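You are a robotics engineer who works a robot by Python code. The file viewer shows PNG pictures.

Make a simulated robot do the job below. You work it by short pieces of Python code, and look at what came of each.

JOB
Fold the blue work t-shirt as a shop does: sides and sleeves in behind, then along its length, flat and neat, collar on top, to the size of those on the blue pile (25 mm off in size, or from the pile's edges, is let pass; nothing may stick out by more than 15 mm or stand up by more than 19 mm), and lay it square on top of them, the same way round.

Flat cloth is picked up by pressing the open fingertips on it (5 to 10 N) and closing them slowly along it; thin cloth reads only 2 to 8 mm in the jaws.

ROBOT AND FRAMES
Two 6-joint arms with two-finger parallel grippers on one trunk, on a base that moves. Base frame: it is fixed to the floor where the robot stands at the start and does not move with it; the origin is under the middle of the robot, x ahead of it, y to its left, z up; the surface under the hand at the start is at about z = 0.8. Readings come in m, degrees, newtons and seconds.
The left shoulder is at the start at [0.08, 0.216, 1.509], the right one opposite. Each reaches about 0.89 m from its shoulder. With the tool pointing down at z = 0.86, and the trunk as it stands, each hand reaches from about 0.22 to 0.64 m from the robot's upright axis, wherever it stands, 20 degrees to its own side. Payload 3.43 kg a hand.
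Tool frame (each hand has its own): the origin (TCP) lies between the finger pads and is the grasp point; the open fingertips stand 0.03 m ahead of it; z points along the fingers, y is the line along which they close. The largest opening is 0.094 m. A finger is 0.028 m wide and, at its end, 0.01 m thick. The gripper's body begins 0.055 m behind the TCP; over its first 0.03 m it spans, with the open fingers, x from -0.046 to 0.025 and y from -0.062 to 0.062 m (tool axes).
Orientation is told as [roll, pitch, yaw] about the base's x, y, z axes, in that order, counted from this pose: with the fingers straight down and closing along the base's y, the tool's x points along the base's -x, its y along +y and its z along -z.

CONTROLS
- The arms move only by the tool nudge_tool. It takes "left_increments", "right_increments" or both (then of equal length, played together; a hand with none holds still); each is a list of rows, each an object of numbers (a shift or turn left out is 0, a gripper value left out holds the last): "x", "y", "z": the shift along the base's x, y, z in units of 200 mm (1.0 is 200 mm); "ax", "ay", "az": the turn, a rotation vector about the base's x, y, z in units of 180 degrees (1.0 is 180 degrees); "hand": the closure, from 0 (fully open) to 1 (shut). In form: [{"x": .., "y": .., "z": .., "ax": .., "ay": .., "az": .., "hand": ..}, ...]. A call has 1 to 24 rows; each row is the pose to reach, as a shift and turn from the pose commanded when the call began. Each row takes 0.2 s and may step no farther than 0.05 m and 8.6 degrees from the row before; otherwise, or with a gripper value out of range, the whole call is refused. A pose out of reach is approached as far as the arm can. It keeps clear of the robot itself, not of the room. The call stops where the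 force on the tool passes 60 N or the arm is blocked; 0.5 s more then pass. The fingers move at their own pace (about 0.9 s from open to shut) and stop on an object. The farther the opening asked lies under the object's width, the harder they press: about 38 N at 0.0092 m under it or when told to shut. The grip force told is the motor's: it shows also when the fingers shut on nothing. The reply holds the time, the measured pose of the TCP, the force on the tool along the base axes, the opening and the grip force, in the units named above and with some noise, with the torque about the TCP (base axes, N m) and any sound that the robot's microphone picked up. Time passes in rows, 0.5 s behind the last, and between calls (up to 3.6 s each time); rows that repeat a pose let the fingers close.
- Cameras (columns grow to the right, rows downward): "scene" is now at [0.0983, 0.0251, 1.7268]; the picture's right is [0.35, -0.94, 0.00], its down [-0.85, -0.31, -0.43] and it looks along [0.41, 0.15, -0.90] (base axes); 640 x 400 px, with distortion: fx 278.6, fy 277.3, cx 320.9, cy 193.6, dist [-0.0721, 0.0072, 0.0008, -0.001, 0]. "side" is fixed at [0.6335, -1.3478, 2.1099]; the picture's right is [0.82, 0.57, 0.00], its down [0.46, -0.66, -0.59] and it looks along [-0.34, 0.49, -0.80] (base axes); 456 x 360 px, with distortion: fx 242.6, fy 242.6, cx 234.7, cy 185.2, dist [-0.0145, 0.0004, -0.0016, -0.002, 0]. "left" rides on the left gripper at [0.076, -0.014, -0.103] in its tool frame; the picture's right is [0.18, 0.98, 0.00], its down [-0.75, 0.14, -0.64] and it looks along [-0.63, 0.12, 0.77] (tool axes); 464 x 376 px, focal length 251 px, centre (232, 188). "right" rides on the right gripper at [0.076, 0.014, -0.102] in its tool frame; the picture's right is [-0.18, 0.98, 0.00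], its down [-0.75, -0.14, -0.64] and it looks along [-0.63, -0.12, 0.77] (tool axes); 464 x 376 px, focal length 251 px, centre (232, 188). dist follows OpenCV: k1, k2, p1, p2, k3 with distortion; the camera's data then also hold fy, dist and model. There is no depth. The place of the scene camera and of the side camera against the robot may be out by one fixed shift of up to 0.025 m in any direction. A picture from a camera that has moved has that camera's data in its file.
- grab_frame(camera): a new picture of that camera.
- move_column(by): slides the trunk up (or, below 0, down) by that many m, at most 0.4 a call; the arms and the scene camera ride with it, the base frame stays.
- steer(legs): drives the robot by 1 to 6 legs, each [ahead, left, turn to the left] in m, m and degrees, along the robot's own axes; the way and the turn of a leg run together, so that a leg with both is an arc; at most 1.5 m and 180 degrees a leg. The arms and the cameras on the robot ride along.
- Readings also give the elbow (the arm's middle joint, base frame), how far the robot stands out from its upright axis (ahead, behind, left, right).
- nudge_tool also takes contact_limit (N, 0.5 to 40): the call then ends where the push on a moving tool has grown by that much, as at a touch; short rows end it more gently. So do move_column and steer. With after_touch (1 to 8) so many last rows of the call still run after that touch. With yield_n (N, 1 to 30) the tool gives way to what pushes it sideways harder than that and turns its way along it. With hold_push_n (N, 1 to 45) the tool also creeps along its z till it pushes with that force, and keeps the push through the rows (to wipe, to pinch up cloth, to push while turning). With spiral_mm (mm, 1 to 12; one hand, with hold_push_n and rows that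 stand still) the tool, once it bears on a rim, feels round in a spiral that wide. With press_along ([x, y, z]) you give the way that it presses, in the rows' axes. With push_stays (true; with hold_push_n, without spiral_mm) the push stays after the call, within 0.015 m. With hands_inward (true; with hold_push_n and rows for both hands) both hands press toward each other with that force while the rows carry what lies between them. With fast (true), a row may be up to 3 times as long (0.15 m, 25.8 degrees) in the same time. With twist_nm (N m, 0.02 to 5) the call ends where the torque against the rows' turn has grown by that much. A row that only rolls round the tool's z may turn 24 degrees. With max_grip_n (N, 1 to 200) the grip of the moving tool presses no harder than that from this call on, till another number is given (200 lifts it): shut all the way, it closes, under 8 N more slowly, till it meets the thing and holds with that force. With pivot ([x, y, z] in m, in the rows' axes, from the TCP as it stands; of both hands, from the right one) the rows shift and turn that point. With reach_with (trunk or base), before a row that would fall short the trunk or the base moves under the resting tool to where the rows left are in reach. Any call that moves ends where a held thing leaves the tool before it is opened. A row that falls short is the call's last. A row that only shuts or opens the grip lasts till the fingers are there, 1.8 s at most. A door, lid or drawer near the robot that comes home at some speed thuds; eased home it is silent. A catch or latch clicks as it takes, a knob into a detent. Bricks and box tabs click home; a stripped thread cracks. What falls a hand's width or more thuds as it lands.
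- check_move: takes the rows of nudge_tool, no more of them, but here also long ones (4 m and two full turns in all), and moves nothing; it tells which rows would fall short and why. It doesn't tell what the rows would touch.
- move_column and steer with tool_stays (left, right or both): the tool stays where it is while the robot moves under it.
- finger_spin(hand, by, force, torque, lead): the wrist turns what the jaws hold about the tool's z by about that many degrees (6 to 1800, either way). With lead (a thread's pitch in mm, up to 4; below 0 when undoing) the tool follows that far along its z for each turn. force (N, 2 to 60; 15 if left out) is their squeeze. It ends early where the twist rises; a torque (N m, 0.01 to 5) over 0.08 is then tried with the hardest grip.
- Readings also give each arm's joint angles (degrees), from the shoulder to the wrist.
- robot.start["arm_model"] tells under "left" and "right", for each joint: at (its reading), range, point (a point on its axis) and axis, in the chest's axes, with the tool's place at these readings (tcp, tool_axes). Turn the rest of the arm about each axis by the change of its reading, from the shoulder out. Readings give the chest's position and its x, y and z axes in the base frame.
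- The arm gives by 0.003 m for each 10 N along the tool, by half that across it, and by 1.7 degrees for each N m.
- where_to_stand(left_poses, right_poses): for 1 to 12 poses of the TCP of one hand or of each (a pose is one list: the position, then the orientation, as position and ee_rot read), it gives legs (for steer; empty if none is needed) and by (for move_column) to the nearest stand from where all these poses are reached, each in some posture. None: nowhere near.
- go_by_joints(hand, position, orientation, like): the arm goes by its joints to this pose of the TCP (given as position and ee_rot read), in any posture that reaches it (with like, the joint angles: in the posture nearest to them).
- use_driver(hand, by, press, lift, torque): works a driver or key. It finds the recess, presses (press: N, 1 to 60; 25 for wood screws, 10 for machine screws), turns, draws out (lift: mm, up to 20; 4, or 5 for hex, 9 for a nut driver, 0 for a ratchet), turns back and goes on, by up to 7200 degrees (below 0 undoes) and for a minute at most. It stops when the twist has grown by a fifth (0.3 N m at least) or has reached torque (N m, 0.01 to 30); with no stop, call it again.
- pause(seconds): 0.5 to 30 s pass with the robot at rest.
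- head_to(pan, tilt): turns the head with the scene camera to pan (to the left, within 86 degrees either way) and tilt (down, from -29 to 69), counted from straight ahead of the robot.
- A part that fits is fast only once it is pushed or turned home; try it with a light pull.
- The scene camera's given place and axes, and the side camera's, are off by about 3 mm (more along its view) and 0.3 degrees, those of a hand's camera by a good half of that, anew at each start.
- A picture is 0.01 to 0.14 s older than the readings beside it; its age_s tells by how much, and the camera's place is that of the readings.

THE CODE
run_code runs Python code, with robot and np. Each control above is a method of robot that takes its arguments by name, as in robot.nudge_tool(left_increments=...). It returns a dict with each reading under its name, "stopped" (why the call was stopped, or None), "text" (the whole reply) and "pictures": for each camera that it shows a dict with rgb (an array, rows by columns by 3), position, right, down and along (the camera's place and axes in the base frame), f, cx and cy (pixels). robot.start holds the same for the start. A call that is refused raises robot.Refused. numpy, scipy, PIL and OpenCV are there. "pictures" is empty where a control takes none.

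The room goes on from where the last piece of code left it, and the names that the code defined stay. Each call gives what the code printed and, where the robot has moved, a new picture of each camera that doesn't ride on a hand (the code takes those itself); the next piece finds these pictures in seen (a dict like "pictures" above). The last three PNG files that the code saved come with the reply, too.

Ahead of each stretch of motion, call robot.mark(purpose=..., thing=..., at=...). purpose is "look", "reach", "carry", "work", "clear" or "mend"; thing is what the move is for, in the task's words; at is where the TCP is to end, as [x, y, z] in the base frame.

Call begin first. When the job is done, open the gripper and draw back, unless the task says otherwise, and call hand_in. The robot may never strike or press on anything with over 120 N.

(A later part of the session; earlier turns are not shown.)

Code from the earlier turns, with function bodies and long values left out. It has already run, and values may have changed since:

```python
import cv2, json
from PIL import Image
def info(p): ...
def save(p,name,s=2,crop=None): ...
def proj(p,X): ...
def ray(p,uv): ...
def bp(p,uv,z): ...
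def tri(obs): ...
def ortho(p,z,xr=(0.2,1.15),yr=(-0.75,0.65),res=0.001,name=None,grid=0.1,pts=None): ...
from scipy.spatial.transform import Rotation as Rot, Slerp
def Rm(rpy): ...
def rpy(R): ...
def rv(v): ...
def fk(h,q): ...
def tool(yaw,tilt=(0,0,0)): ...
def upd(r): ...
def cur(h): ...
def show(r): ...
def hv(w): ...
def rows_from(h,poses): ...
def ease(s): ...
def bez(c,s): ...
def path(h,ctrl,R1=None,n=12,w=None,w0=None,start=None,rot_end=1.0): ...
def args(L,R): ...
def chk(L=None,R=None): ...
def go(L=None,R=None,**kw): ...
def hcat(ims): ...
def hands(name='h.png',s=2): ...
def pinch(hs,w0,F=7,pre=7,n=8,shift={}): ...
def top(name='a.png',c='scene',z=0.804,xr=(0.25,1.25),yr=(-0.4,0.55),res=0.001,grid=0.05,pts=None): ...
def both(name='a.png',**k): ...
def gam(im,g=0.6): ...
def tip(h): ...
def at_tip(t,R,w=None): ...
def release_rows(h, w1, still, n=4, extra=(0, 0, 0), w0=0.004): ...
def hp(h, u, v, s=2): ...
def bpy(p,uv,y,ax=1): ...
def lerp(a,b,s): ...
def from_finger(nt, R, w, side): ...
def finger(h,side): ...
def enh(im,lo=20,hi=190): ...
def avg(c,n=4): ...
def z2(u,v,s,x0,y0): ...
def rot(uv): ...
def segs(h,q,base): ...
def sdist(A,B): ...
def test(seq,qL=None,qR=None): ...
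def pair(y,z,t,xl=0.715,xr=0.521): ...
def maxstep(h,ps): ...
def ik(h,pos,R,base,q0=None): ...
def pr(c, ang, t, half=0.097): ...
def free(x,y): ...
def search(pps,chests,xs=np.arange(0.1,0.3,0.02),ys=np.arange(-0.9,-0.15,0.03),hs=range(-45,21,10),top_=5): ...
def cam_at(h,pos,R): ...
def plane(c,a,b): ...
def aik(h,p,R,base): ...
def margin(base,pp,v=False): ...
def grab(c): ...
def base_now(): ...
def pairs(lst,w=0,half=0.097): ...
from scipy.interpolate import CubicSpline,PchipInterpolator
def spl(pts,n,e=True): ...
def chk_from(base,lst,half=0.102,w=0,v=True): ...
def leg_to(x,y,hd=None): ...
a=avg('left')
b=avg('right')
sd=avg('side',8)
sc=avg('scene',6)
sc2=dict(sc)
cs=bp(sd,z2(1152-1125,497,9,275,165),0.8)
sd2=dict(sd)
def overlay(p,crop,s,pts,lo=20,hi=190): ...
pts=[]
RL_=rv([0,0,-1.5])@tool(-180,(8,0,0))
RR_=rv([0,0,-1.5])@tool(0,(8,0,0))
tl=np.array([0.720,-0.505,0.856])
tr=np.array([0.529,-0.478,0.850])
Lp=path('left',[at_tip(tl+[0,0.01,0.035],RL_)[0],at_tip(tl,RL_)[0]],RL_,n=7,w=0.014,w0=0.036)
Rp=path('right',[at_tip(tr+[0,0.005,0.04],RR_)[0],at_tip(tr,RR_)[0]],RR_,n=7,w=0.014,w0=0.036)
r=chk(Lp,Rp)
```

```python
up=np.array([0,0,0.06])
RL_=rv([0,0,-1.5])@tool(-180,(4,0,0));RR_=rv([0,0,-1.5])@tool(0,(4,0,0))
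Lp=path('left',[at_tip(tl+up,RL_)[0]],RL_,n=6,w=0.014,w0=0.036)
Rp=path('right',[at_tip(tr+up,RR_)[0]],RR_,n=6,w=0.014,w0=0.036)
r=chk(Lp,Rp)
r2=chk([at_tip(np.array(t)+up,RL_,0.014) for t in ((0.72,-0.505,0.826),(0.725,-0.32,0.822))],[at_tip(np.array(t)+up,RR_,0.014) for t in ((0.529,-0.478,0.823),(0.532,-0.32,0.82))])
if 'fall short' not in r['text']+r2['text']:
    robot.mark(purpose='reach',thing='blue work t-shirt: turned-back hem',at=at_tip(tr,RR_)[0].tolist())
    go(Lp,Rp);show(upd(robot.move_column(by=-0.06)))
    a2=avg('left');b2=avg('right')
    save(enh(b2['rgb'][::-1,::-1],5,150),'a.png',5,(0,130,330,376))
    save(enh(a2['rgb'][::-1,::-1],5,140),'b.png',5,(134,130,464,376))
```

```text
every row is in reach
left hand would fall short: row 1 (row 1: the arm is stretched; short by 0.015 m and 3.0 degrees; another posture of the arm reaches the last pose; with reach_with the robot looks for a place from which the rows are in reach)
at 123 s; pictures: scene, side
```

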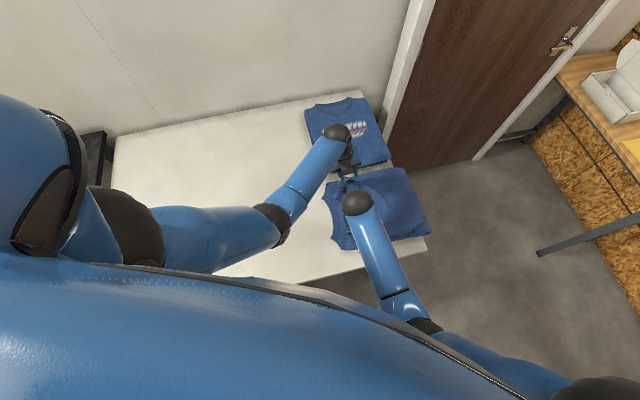

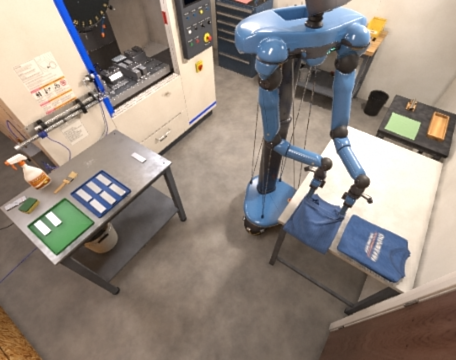

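```python
up=np.array([0,0,0.10])
Lp=path('left',[at_tip(tl+up,RL_)[0]],RL_,n=6,w=0.014,w0=0.036)
Rp=path('right',[at_tip(tr+up,RR_)[0]],RR_,n=6,w=0.014,w0=0.036)
r=chk(Lp,Rp)
r2=chk([at_tip(np.array(t)+up,RL_,0.014) for t in ((0.72,-0.505,0.826),(0.725,-0.32,0.822))],[at_tip(np.array(t)+up,RR_,0.014) for t in ((0.529,-0.478,0.823),(0.532,-0.32,0.82))])
if 'fall short' not in r['text']+r2['text']:
    robot.mark(purpose='reach',thing='blue work t-shirt: turned-back hem',at=at_tip(tr,RR_)[0].tolist())
    go(Lp,Rp);show(upd(robot.move_column(by=-0.10)))
    a2=avg('left');b2=avg('right')
    save(enh(b2['rgb'][::-1,::-1],5,150),'a.png',5,(0,130,330,376))
    save(enh(a2['rgb'][::-1,::-1],5,140),'b.png',5,(134,130,464,376))
```

```text
every row is in reach
every row is in reach
stopped None t 124.1 base [0.2057, -0.1723, -34.3] chest [0.2039, -0.1735, 1.5076]
left [0.72, -0.5076, 0.9857] [-4.0, -0.3, 178.4] F [0.1, 0.0, -0.3] w 0.0139 0.1 [-21.3, 42.7, 0.0, 40.3, -2.1, -86.4, -125.7]
right [0.529, -0.4813, 0.9804] [4.0, 0.0, -1.5] F [-1.4, -1.0, 0.2] w 0.0145 0.1 [-19.7, 6.1, 0.0, 96.7, 4.0, -103.6, -12.2]
["left joints allow a turn about the tool's z of: [40.0, -290.0]", "right joints allow a turn about the tool's z of: [180.0, -160.0]"]
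stopped None t 125.9 base [0.2058, -0.1723, -34.3] chest [0.2037, -0.1724, 1.4075]
left [0.7203, -0.5073, 0.8861] [-3.9, -0.3, 178.4] F [0.1, -0.4, 0.0] w 0.0139 0.1 [-21.3, 42.8, 0.0, 40.1, -2.0, -86.2, -125.8]
right [0.5294, -0.4802, 0.8803] [3.8, 0.0, -1.5] F [-1.7, -0.8, -0.7] w 0.0145 0.0 [-19.8, 6.1, 0.0, 96.6, 3.8, -103.5, -12.1]
at 126 s; pictures: scene, side, a.png, b.png
```

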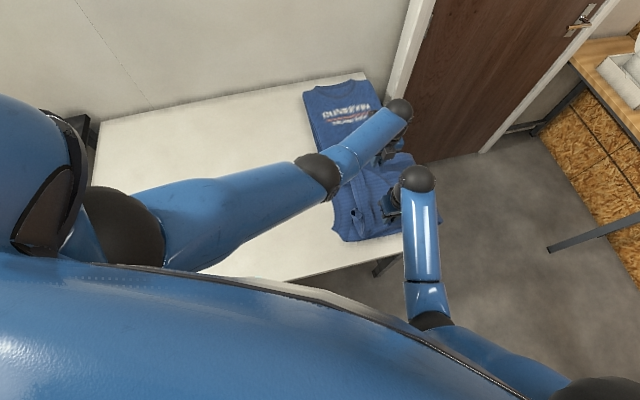

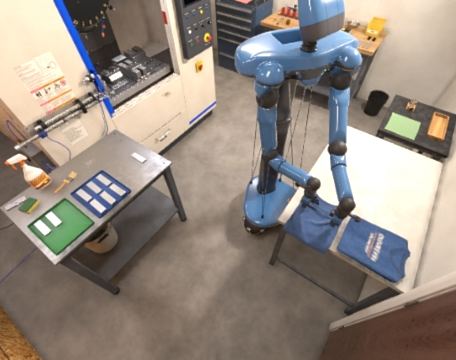

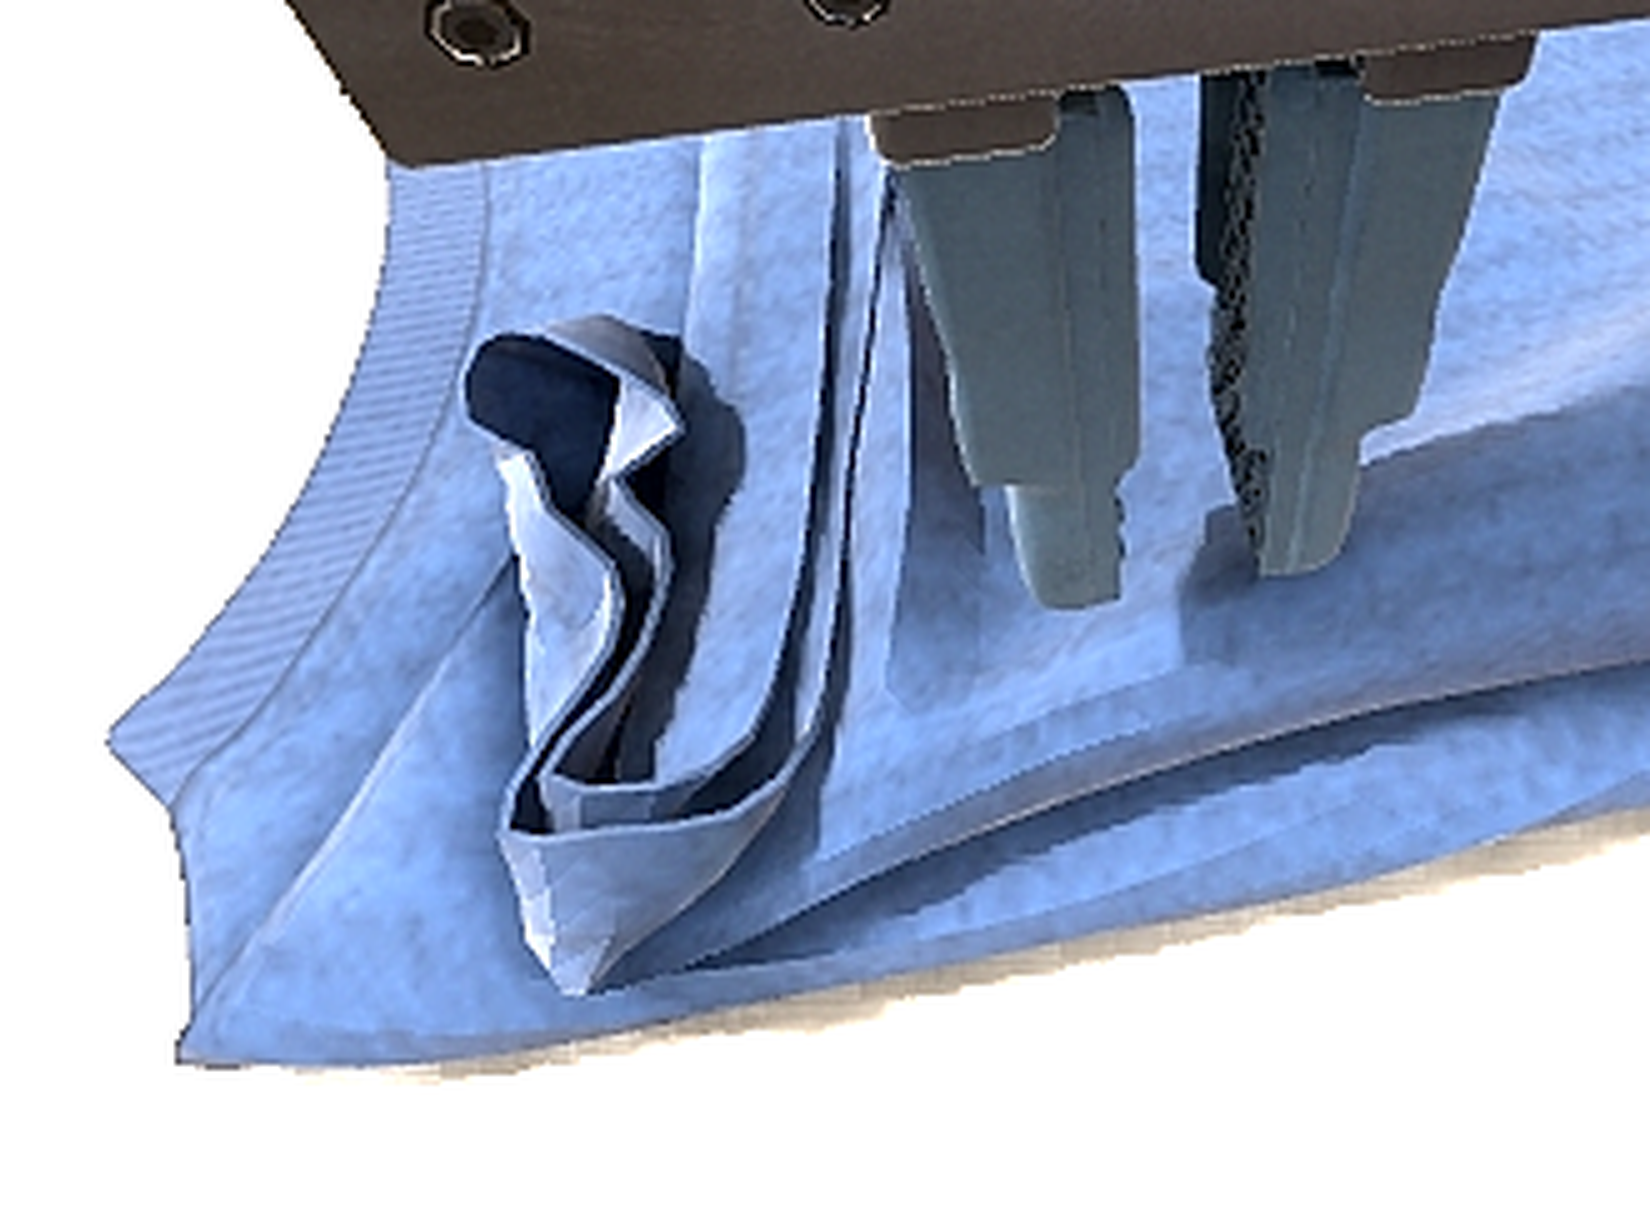

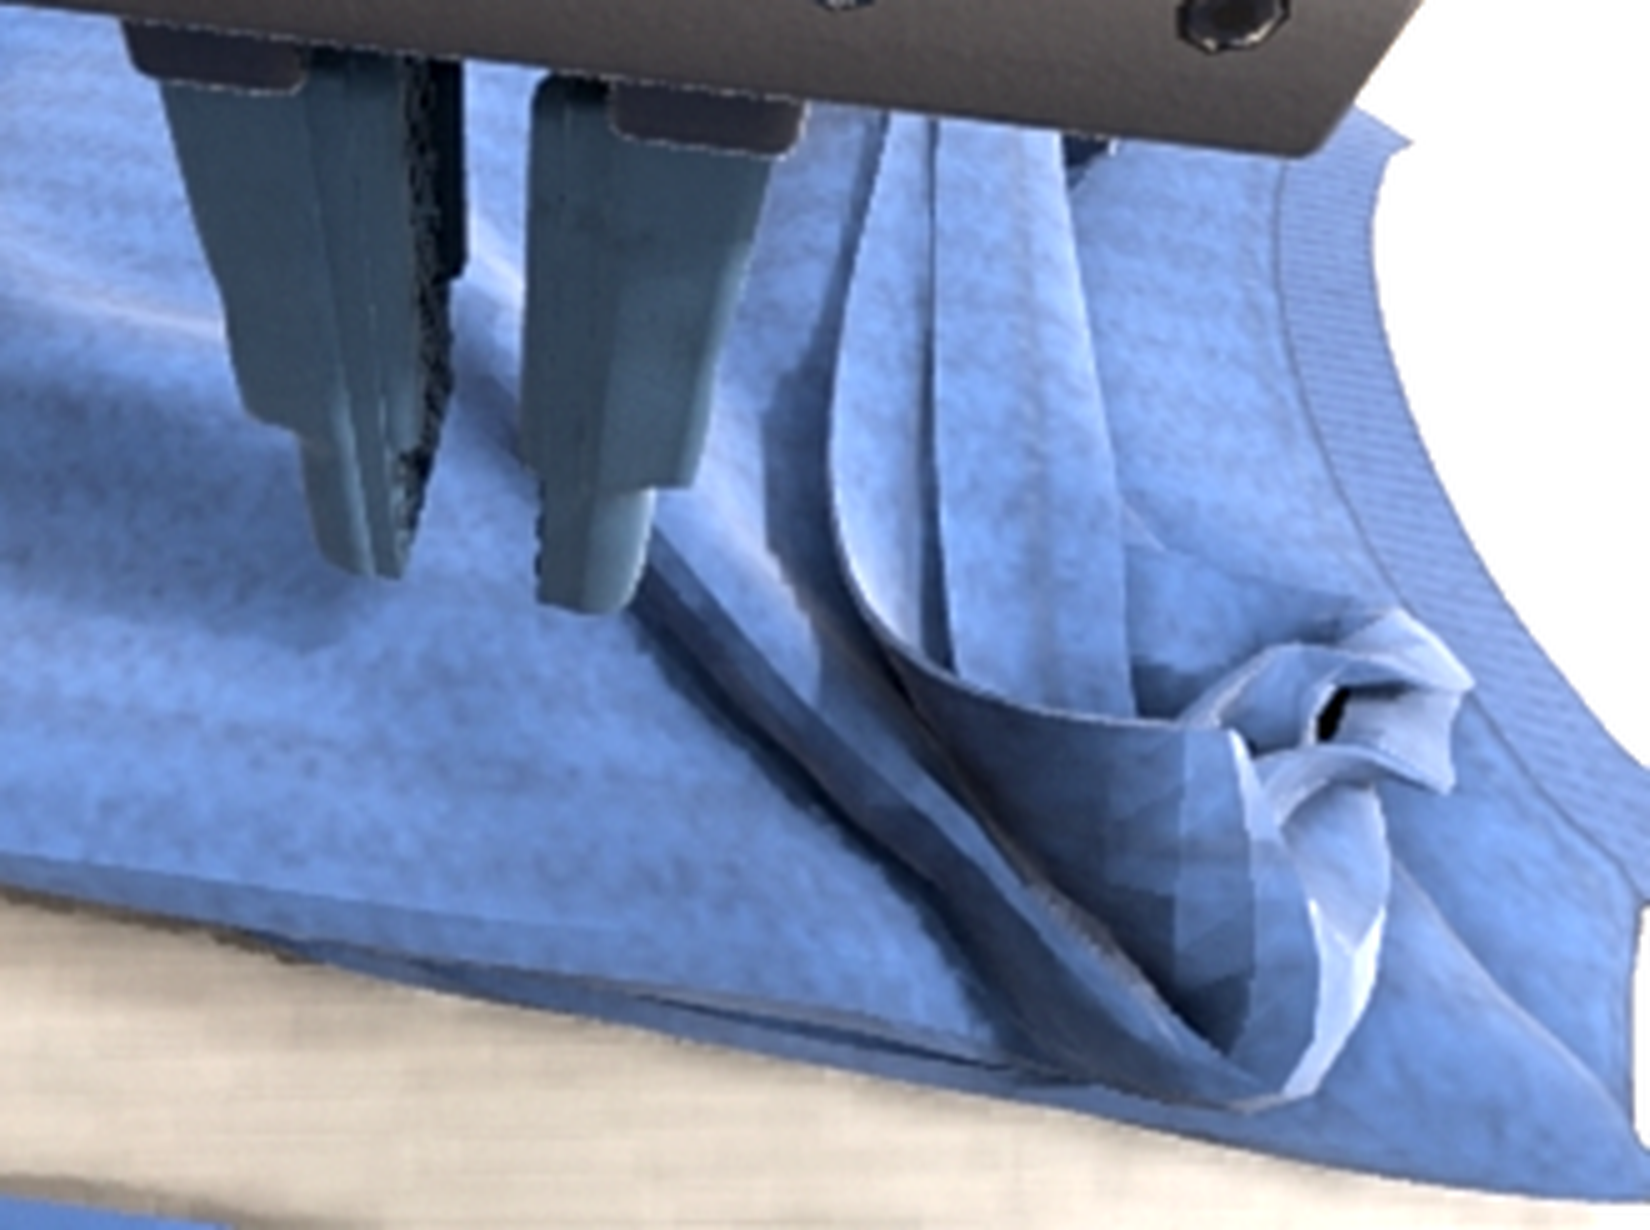

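```python
for k,(u,v) in {'corner top':((607,1135),(503,830)),'edge kink':((880,1085),(808,742)),'base':((612,1335),(585,993)),'inner corner':((645,1075),(548,775))}.items():
    X,e=tri([(b,rot(z2(*u,7,110,130))),(b2,rot(z2(*v,5,0,130)))]);print('R',k,X.round(3),e)
for k,(u,v) in {'corner top':((848,910),(1232,733)),'edge turn':((570,850),(850,590)),'edge turn2':((600,905),(900,655)),'base':((900,1320),(1260,1105)),'flap tip':((1412,815),(1472,688))}.items():
    X,e=tri([(a,rot(z2(*u,7,130,130))),(a2,rot(z2(*v,5,134,130)))]);print('L',k,X.round(3),e)
# plane sweep between the two views for the surface height
def sweep(p,q,xr,yr,zs,res=0.001,win=21):
    best=None;bz=None
    for z in zs:
        A=cv2.cvtColor(ortho(p,z,xr,yr,res,grid=0),cv2.COLOR_RGB2GRAY).astype(np.float32);B=cv2.cvtColor(ortho(q,z,xr,yr,res,grid=0),cv2.COLOR_RGB2GRAY).astype(np.float32)
        ok=cv2.erode(((A>0)&(B>0)).astype(np.uint8),np.ones((win,win)))
        hpf=lambda I:cv2.GaussianBlur(I,(0,0),0.8)-cv2.GaussianBlur(I,(0,0),4)
        A=hpf(A);B=hpf(B);bl=lambda I:cv2.blur(I,(win,win))
        c=bl(A*B)/np.sqrt(bl(A*A)*bl(B*B)+1e-6)*ok
        if best is None: best=c;bz=np.full_like(c,z)
        else: m=c>best;best[m]=c[m];bz[m]=z
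    return bz,best
def table_(bz,best,xr,yr,res=0.001,step=0.02,th=0.5):
    ys=np.arange(yr[1]-step/2,yr[0],-step);print('      '+' '.join('%5.2f'%y for y in ys))
    for x in np.arange(xr[1]-step/2,xr[0],-step):
        i=int((xr[1]-x)/res);print('%5.2f '%x+' '.join(('%5d'%round((bz[i,int((yr[1]-y)/res)]-0.8)*1000) if best[i,int((yr[1]-y)/res)]>th else '    .') for y in ys))
zs=np.arange(0.795,0.865,0.001)
for p,q,xr in ((a,a2,(0.6,0.78)),(b,b2,(0.48,0.64))):
    yr=(-0.64,-0.32);bz,be=sweep(p,q,xr,yr,zs);table_(bz,be,xr,yr)
```

```text
R corner top [ 0.511 -0.398  0.841] [array([ 0. , -0.4]), array([-0. ,  0.4])]
R edge kink [ 0.516 -0.43   0.832] [array([-0. ,  0.5]), array([ 0. , -0.7])]
R base [ 0.498 -0.399  0.82 ] [array([ 0. , -0.3]), array([-0. ,  0.3])]
R inner corner [ 0.517 -0.402  0.841] [array([ 0. , -0.5]), array([-0. ,  0.6])]
L corner top [ 0.732 -0.416  0.851] [array([0. , 0.5]), array([ 0. , -0.7])]
L edge turn [ 0.716 -0.456  0.835] [array([0.1, 3.2]), array([ 0.1, -4.1])]
L edge turn2 [ 0.724 -0.45   0.836] [array([-0. ,  2.7]), array([ 0.1, -3.4])]
L base [ 0.766 -0.411  0.831] [array([-0.1,  0.9]), array([-0.1, -1.2])]
L flap tip [ 0.701 -0.357  0.817] [array([ 0. , -0.3]), array([0. , 0.3])]
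      -0.33 -0.35 -0.37 -0.39 -0.41 -0.43 -0.45 -0.47 -0.49 -0.51 -0.53 -0.55 -0.57 -0.59 -0.61 -0.63
 0.77     .     .     .     .     .     .    14     3     4    13     4    -2    -2    -5     2    -1
 0.75     .     .     .    27     .    37    25    -3    27    27    28    28    -5    29    -4    17
 0.73     .     .     .     .     .    45     .    26     .    26     .    44    23    11    23    20
 0.71     .     .     .     .     .    27    52    53     .     .     .    24    22    21    20    18
 0.69     3     .    20    51    35    29    30    26     .     .     .     .    27    26    23    19
 0.67     3     4    45    64    33    30    29    27     2     .     .     .     .    24    23    15
 0.65     3     2    39     .    33    30    29    -5     1     .     .     .     .    18    16     9
 0.63     2     2    36     9    33    30    31     .     .     .     .     .     .    52    16    21
 0.61     2     2     .     .    33     .    31    -4     .     .     .     .     .     .     .    15
      -0.33 -0.35 -0.37 -0.39 -0.41 -0.43 -0.45 -0.47 -0.49 -0.51 -0.53 -0.55 -0.57 -0.59 -0.61 -0.63
 0.63     1     1    45     .     .    62     .     .     .     .     .     .     .     .     .     5
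 0.61     0     2    47     .    35    30    30     .     .     .     .     .     .    17    16    17
 0.59     1     1    50    54     .    30    30     .     .     .     .     .    18    16     .    52
 0.57     1     3     .    58     .    30    32    20     .     .     .     .     .     .     .    22
 0.55     2     .    17     .    -1    30    33     .     .     .     .    26     .    38    38    26
 0.53     1     .    16     .     .    32    33     .     .     .     .     .    43    42    26    21
 0.51     3     4    16    -5    33    32    14    16    30    16    18    17    17    14    28     .
 0.49     .     .     .    -1    22    -5    -5    -2    -4    43    25    39    30    18     5     .
at 126 s; pictures: none, as the robot has not moved
```

```python
RL_=rv([0,0,-1.5])@tool(-180);RR_=rv([0,0,-1.5])@tool(0)
def tips_path(h,pts,R,n,w,e=False):
    pts=np.array([tip(h)]+[np.array(p,float) for p in pts]);d=np.r_[0,np.cumsum(np.linalg.norm(np.diff(pts,axis=0),axis=1))];f=PchipInterpolator(d,pts)
    sl=Slerp([0,1],Rot.from_matrix([cur(h)[1],R]))
    return [at_tip(f(d[-1]*(ease(i/n) if e else i/n)),sl(min(1,3*i/n)).as_matrix(),w) for i in range(1,n+1)]
Lp=tips_path('left',[(0.724,-0.508,0.832),(0.725,-0.495,0.8255),(0.727,-0.45,0.825),(0.728,-0.405,0.825)],RL_,14,0.014)
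Rp=tips_path('right',[(0.525,-0.482,0.829),(0.524,-0.470,0.8225),(0.525,-0.44,0.822),(0.526,-0.400,0.823)],RR_,14,0.014)
r=chk(Lp,Rp)
if 'fall short' not in r['text']:
    robot.mark(purpose='work',thing='blue work t-shirt: stroke the hem flat',at=[0.528,-0.32,0.853])
    go(Lp,Rp)
    hands();sc=avg('scene');sd=avg('side')
    save(hcat([enh(sc['rgb'],10,160)[140:255,315:460],enh(sd['rgb'],20,200)[165:275,275:365]]),'c.png',8)
```

```text
every row is in reach
stopped None t 129.2 base [0.2057, -0.1723, -34.3] chest [0.204, -0.1725, 1.4075]
left [0.7277, -0.4048, 0.8545] [-0.1, 0.0, 178.4] F [-0.8, -1.2, 0.3] w 0.0139 0.0 [-13.1, 23.5, 0.0, 67.7, -0.1, -91.2, -134.2]
right [0.5252, -0.4003, 0.853] [-0.2, 0.1, -1.5] F [-0.2, -1.4, -1.8] w 0.0145 0.0 [-33.7, 3.3, 0.0, 95.2, -0.2, -98.6, 0.9]
["left joints allow a turn about the tool's z of: [30.0, -300.0]", "right joints allow a turn about the tool's z of: [170.0, -170.0]"]
at 130 s; pictures: scene, side, h.png, c.png
```

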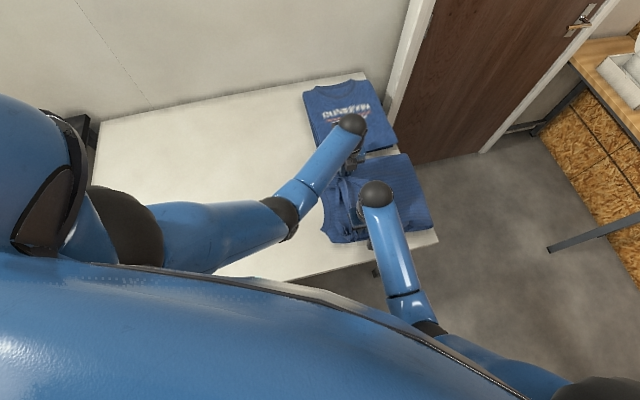

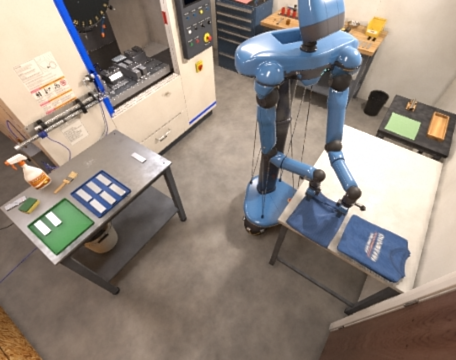

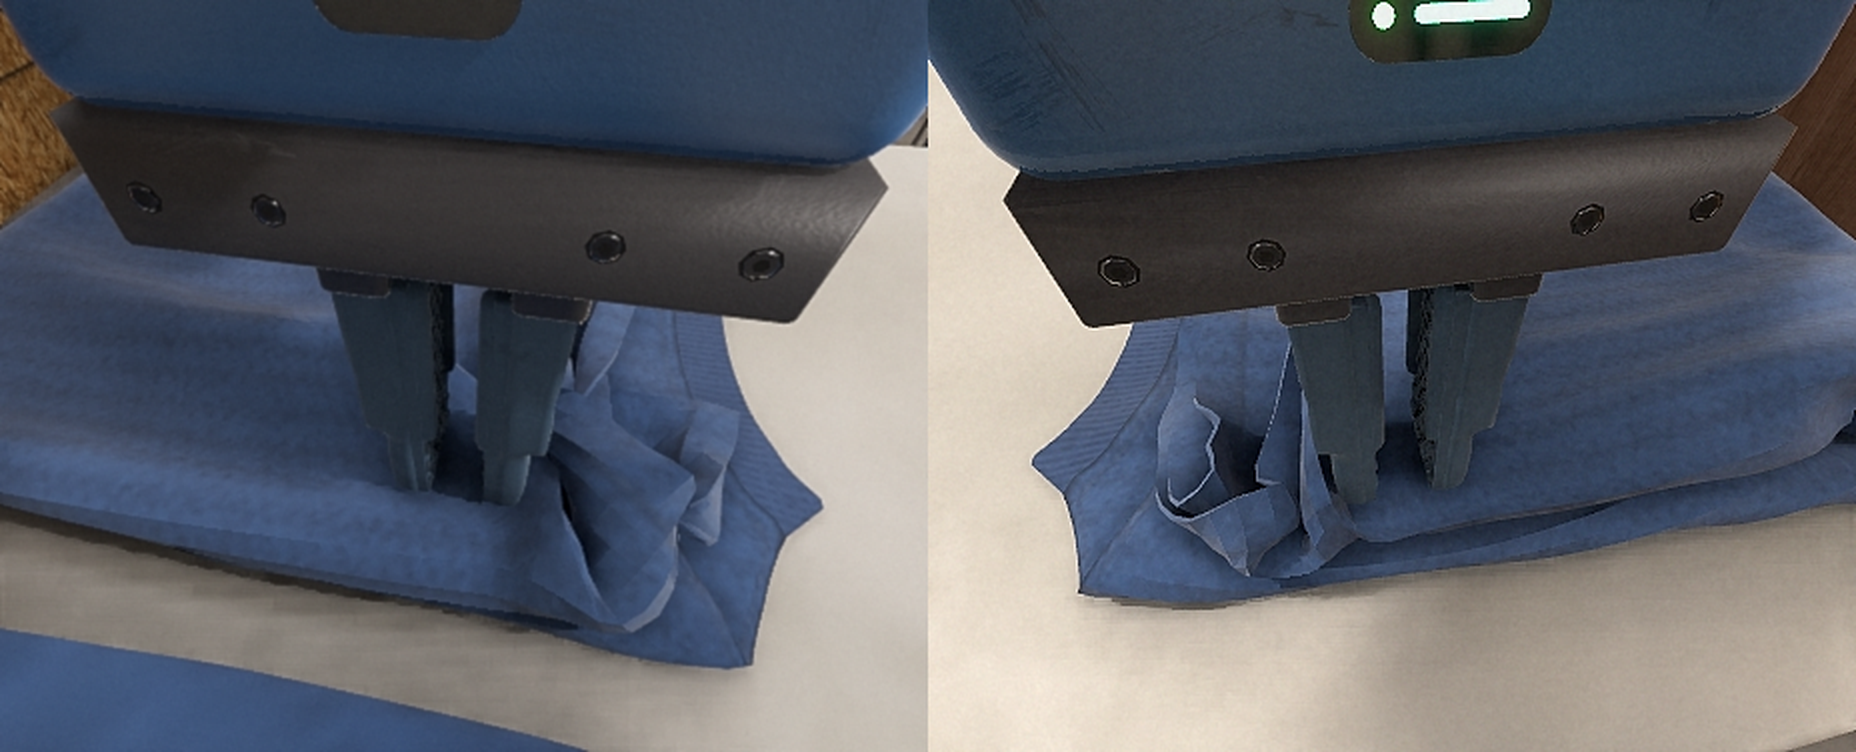

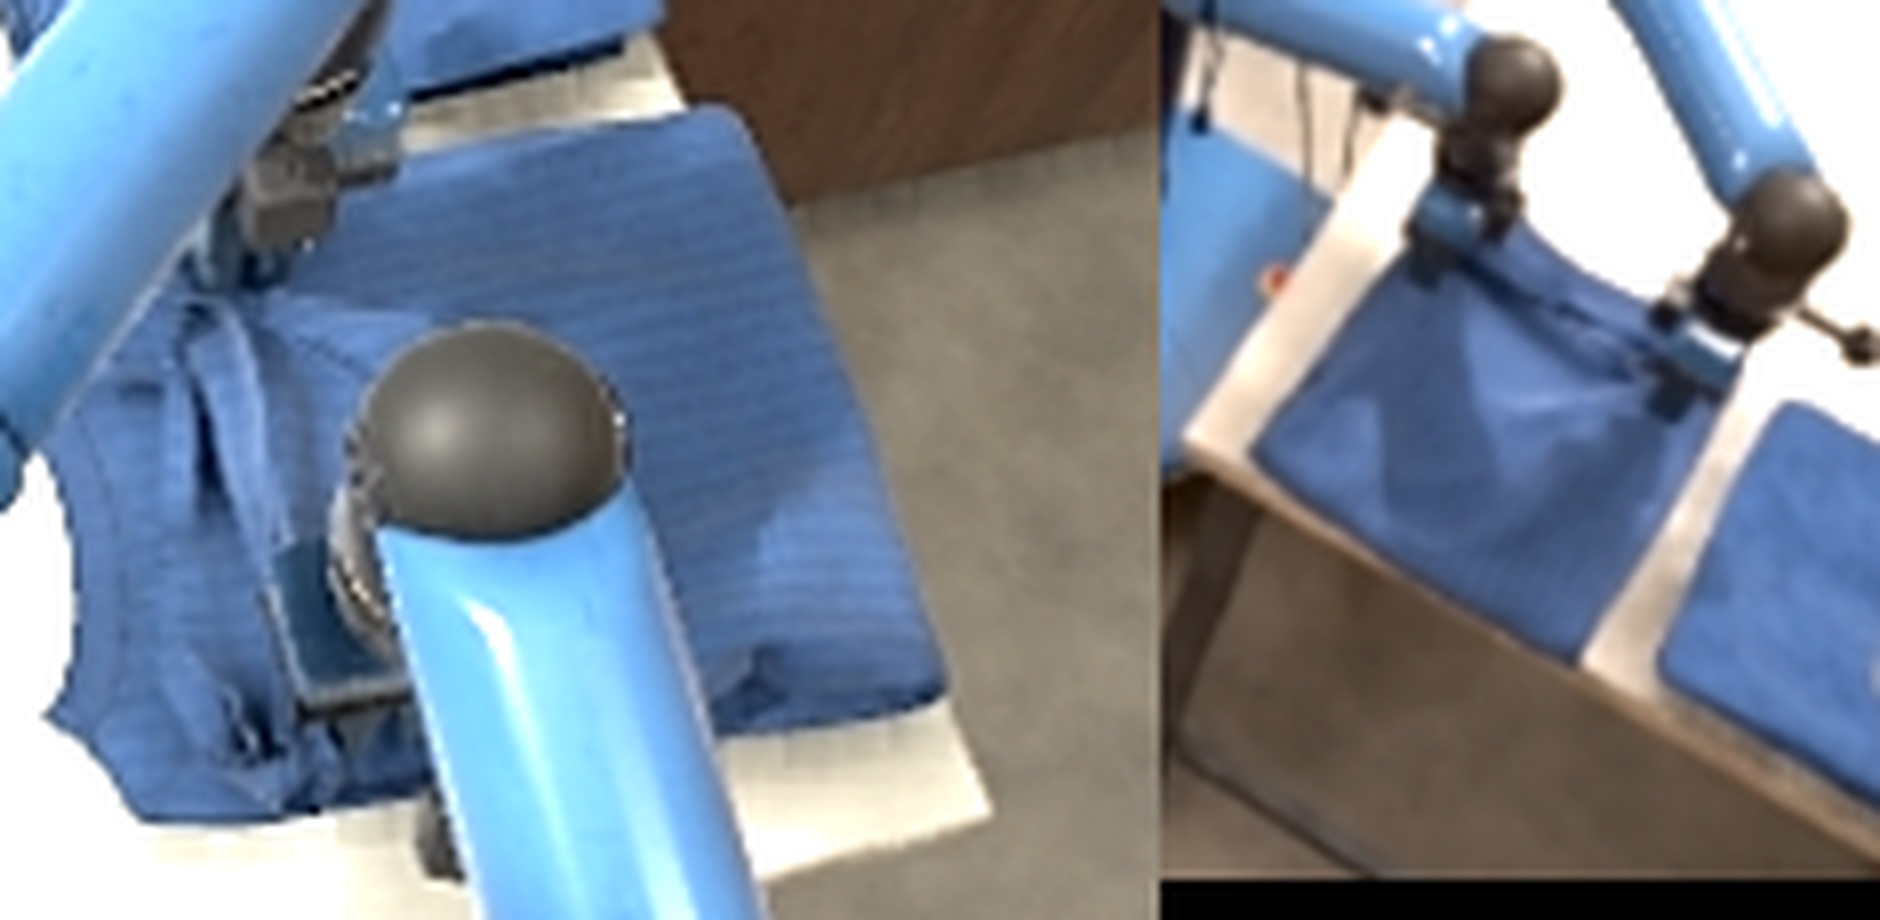

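```python
a3=avg('left');b3=avg('right')
save(enh(b3['rgb'][::-1,::-1],5,130),'a.png',7,(40,140,280,320))
save(enh(a3['rgb'][::-1,::-1],5,130),'b.png',7,(180,140,420,345))
def fixcam(c):
    p=avg(c,4);p=dict(p);p['position']=p['position']+({'scene':np.array([0.008,-0.007,0]),'side':np.array([-0.002,0.002,0])}[c]);return p
sc=fixcam('scene');sd=fixcam('side')
Image.fromarray(hcat([ortho(p,0.815,xr=(0.4,0.85),yr=(-0.7,-0.22),res=0.0006,grid=0.05) for p in (sc,sd)])).save('c.png')
print('neck',bp(a3,hp('left',822,506),0.803).round(3),bp(b3,hp('right',1031,462),0.803).round(3),'shoulders',bp(a3,hp('left',753,665),0.807).round(3),bp(b3,hp('right',1080,592),0.807).round(3))
```

```text
neck [ 0.715 -0.288  0.803] [ 0.561 -0.28   0.803] shoulders [ 0.768 -0.322  0.807] [ 0.511 -0.307  0.807]
at 130 s; pictures: a.png, b.png, c.png
```

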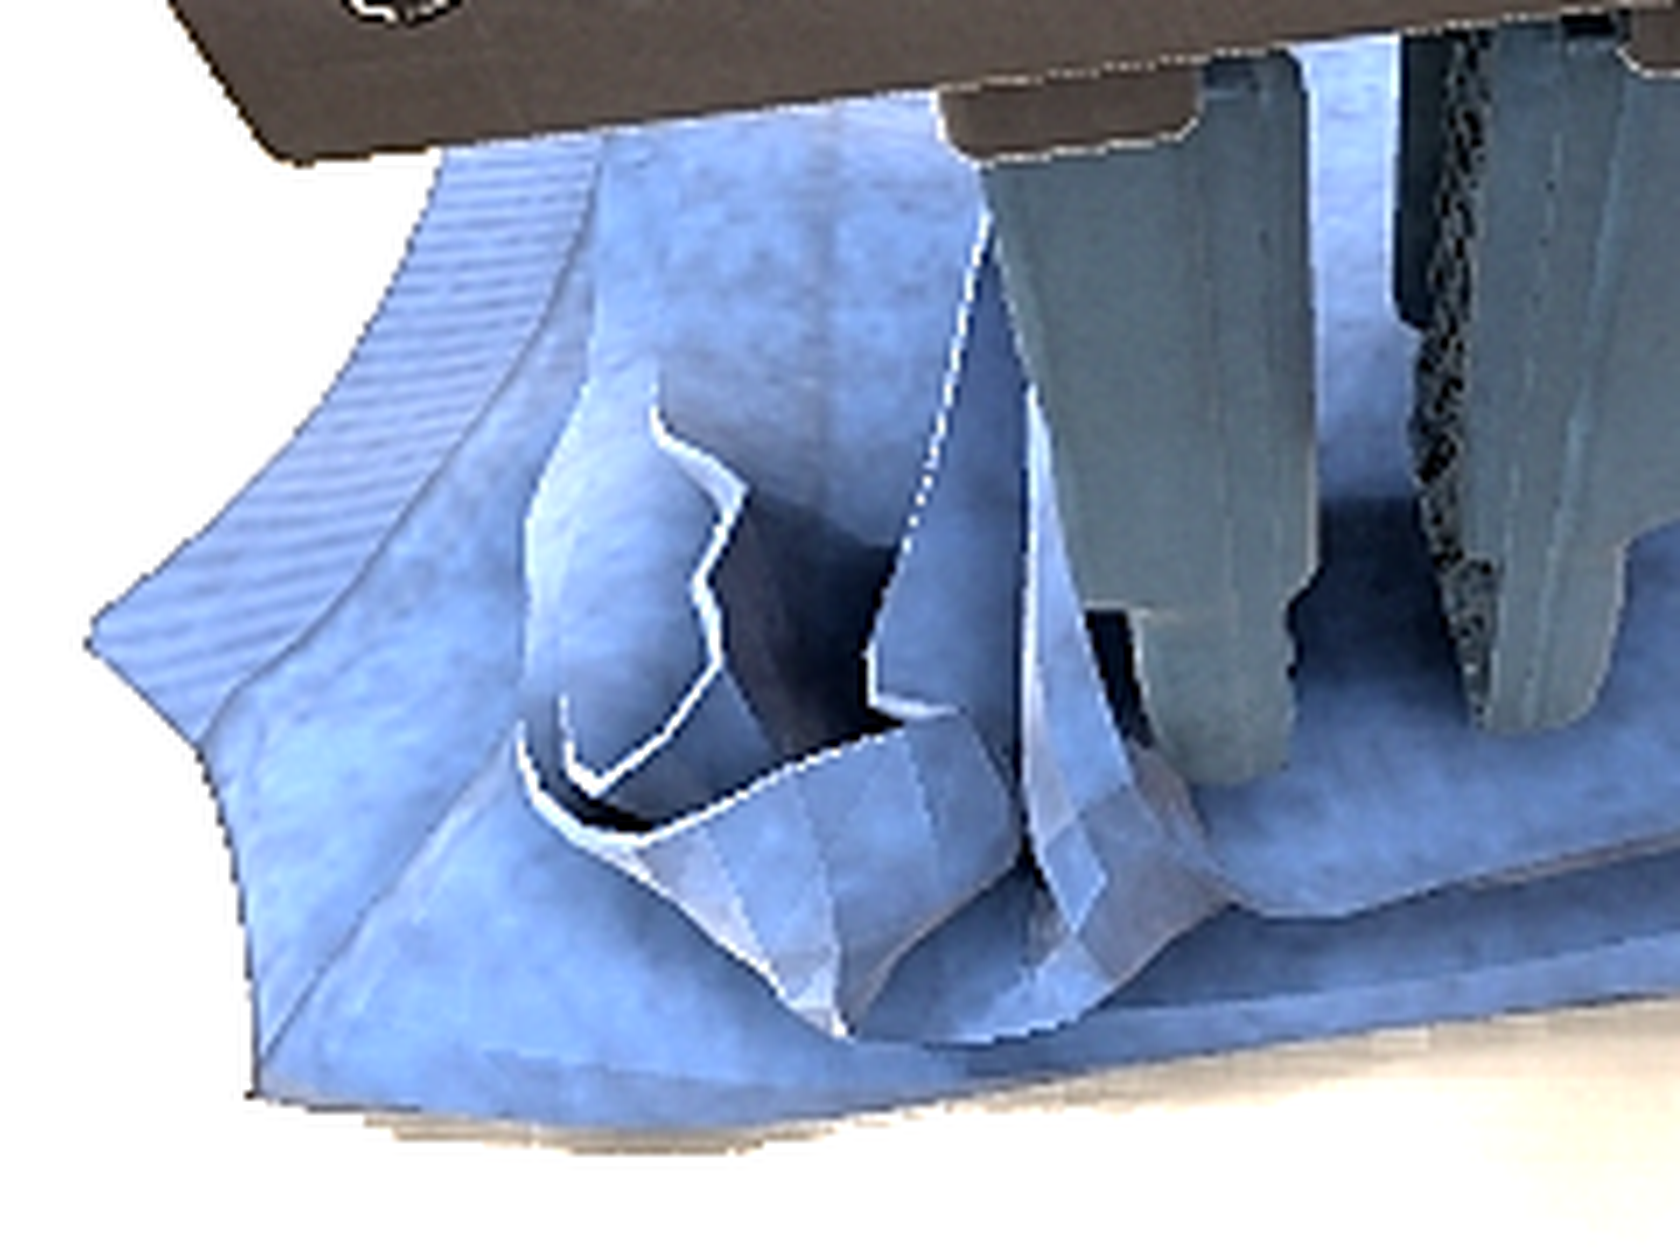

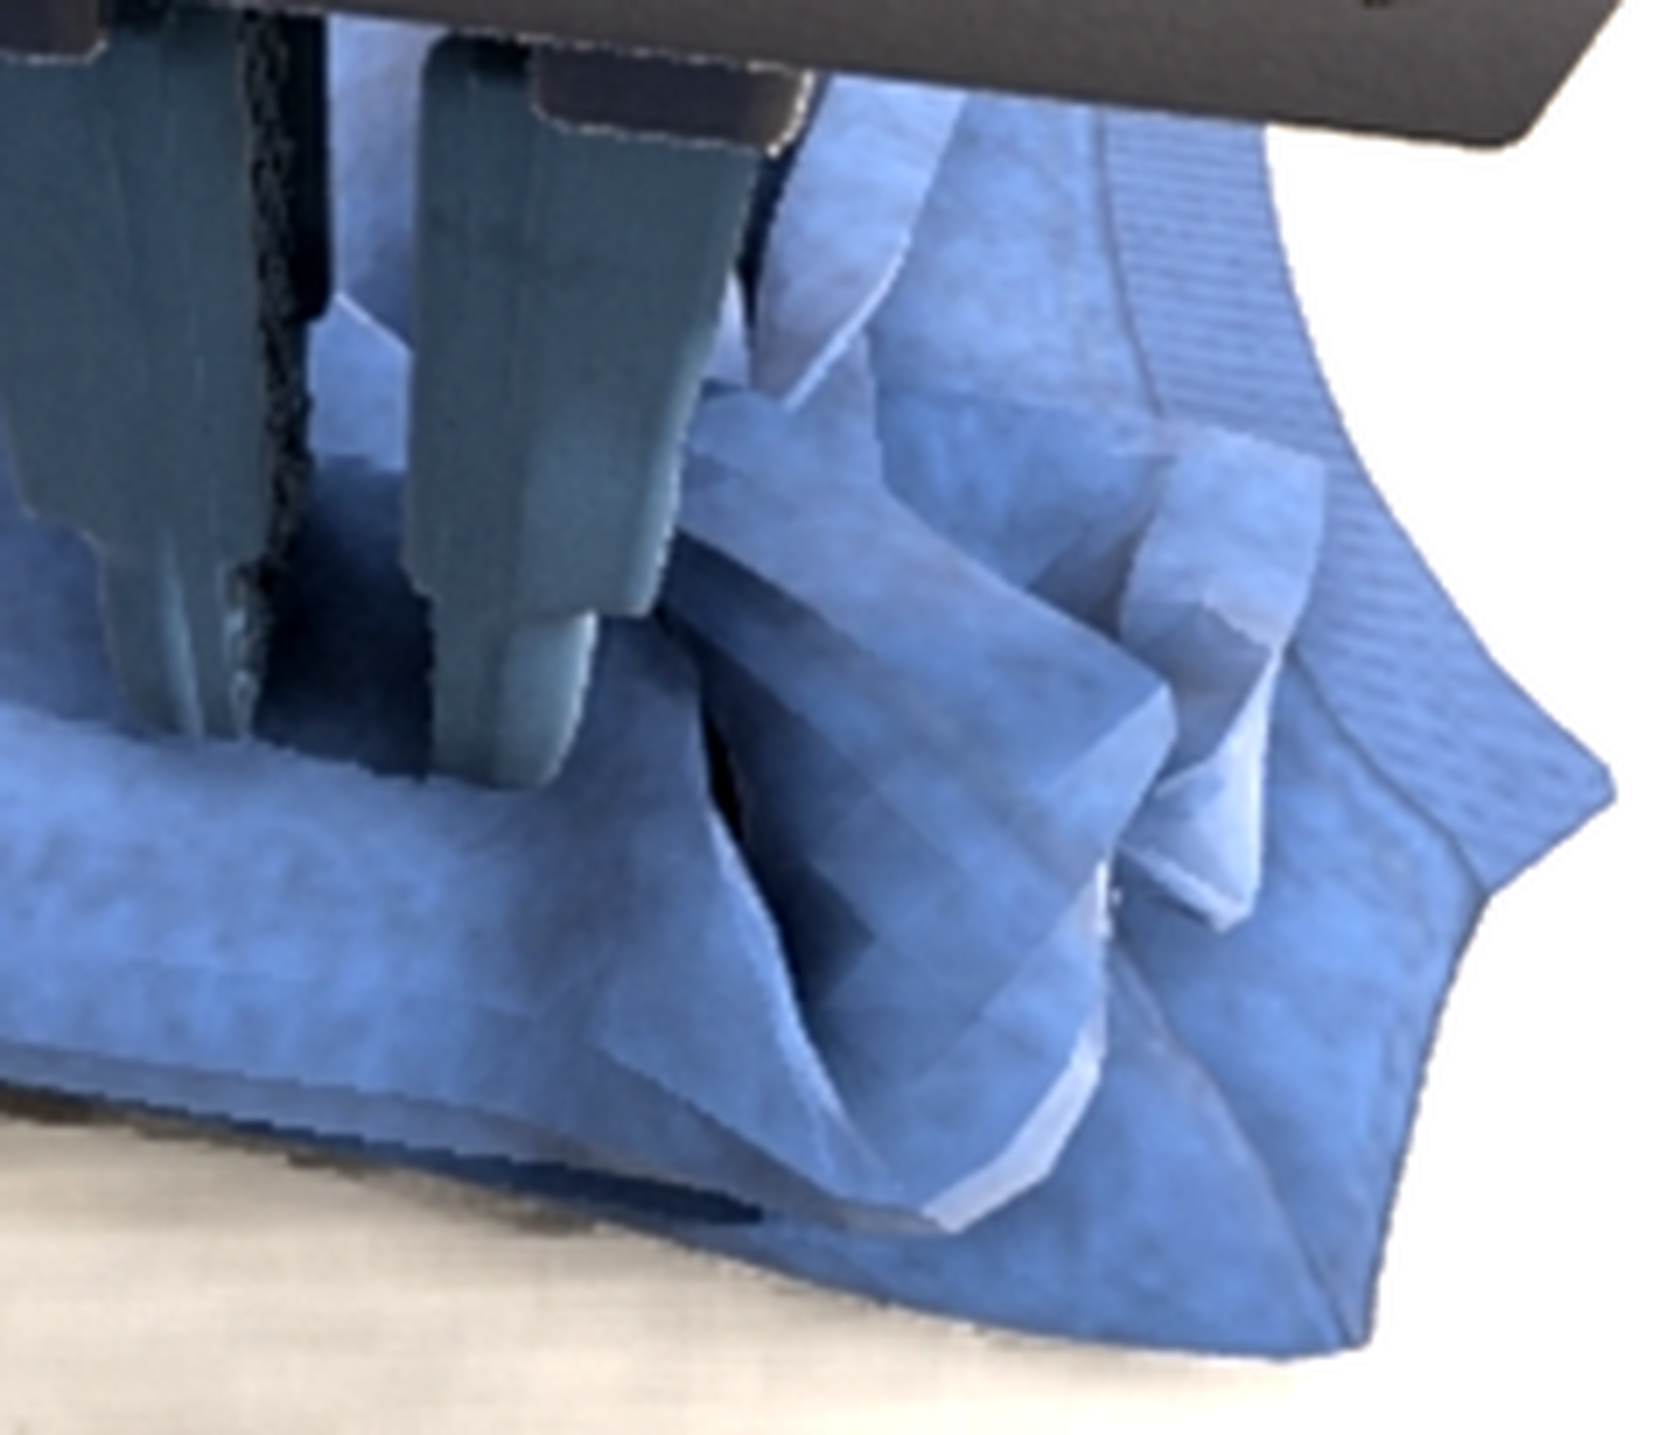

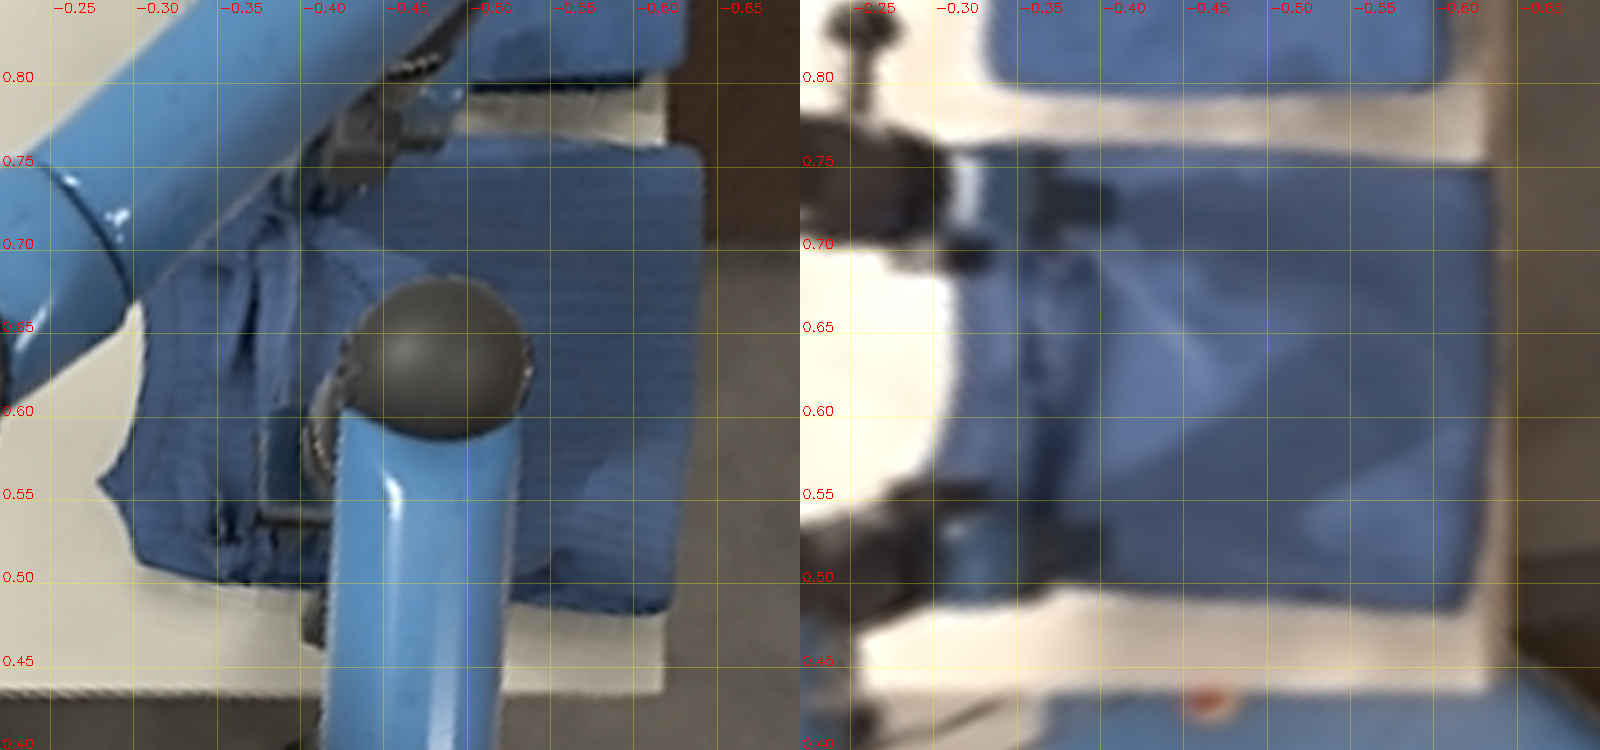

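```python
import inspect
import types
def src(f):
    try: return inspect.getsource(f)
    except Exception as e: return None
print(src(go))
p=avg('scene',6); 
print(type(p))
hands('h.png')
pp=fixcam('scene') if False else None
save(p,'s.png',2)
q=avg('side',6); save(q,'q.png',2)
```

```text
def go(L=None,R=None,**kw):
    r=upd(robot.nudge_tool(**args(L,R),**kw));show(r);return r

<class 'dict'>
at 130 s; pictures: h.png, s.png, q.png
```

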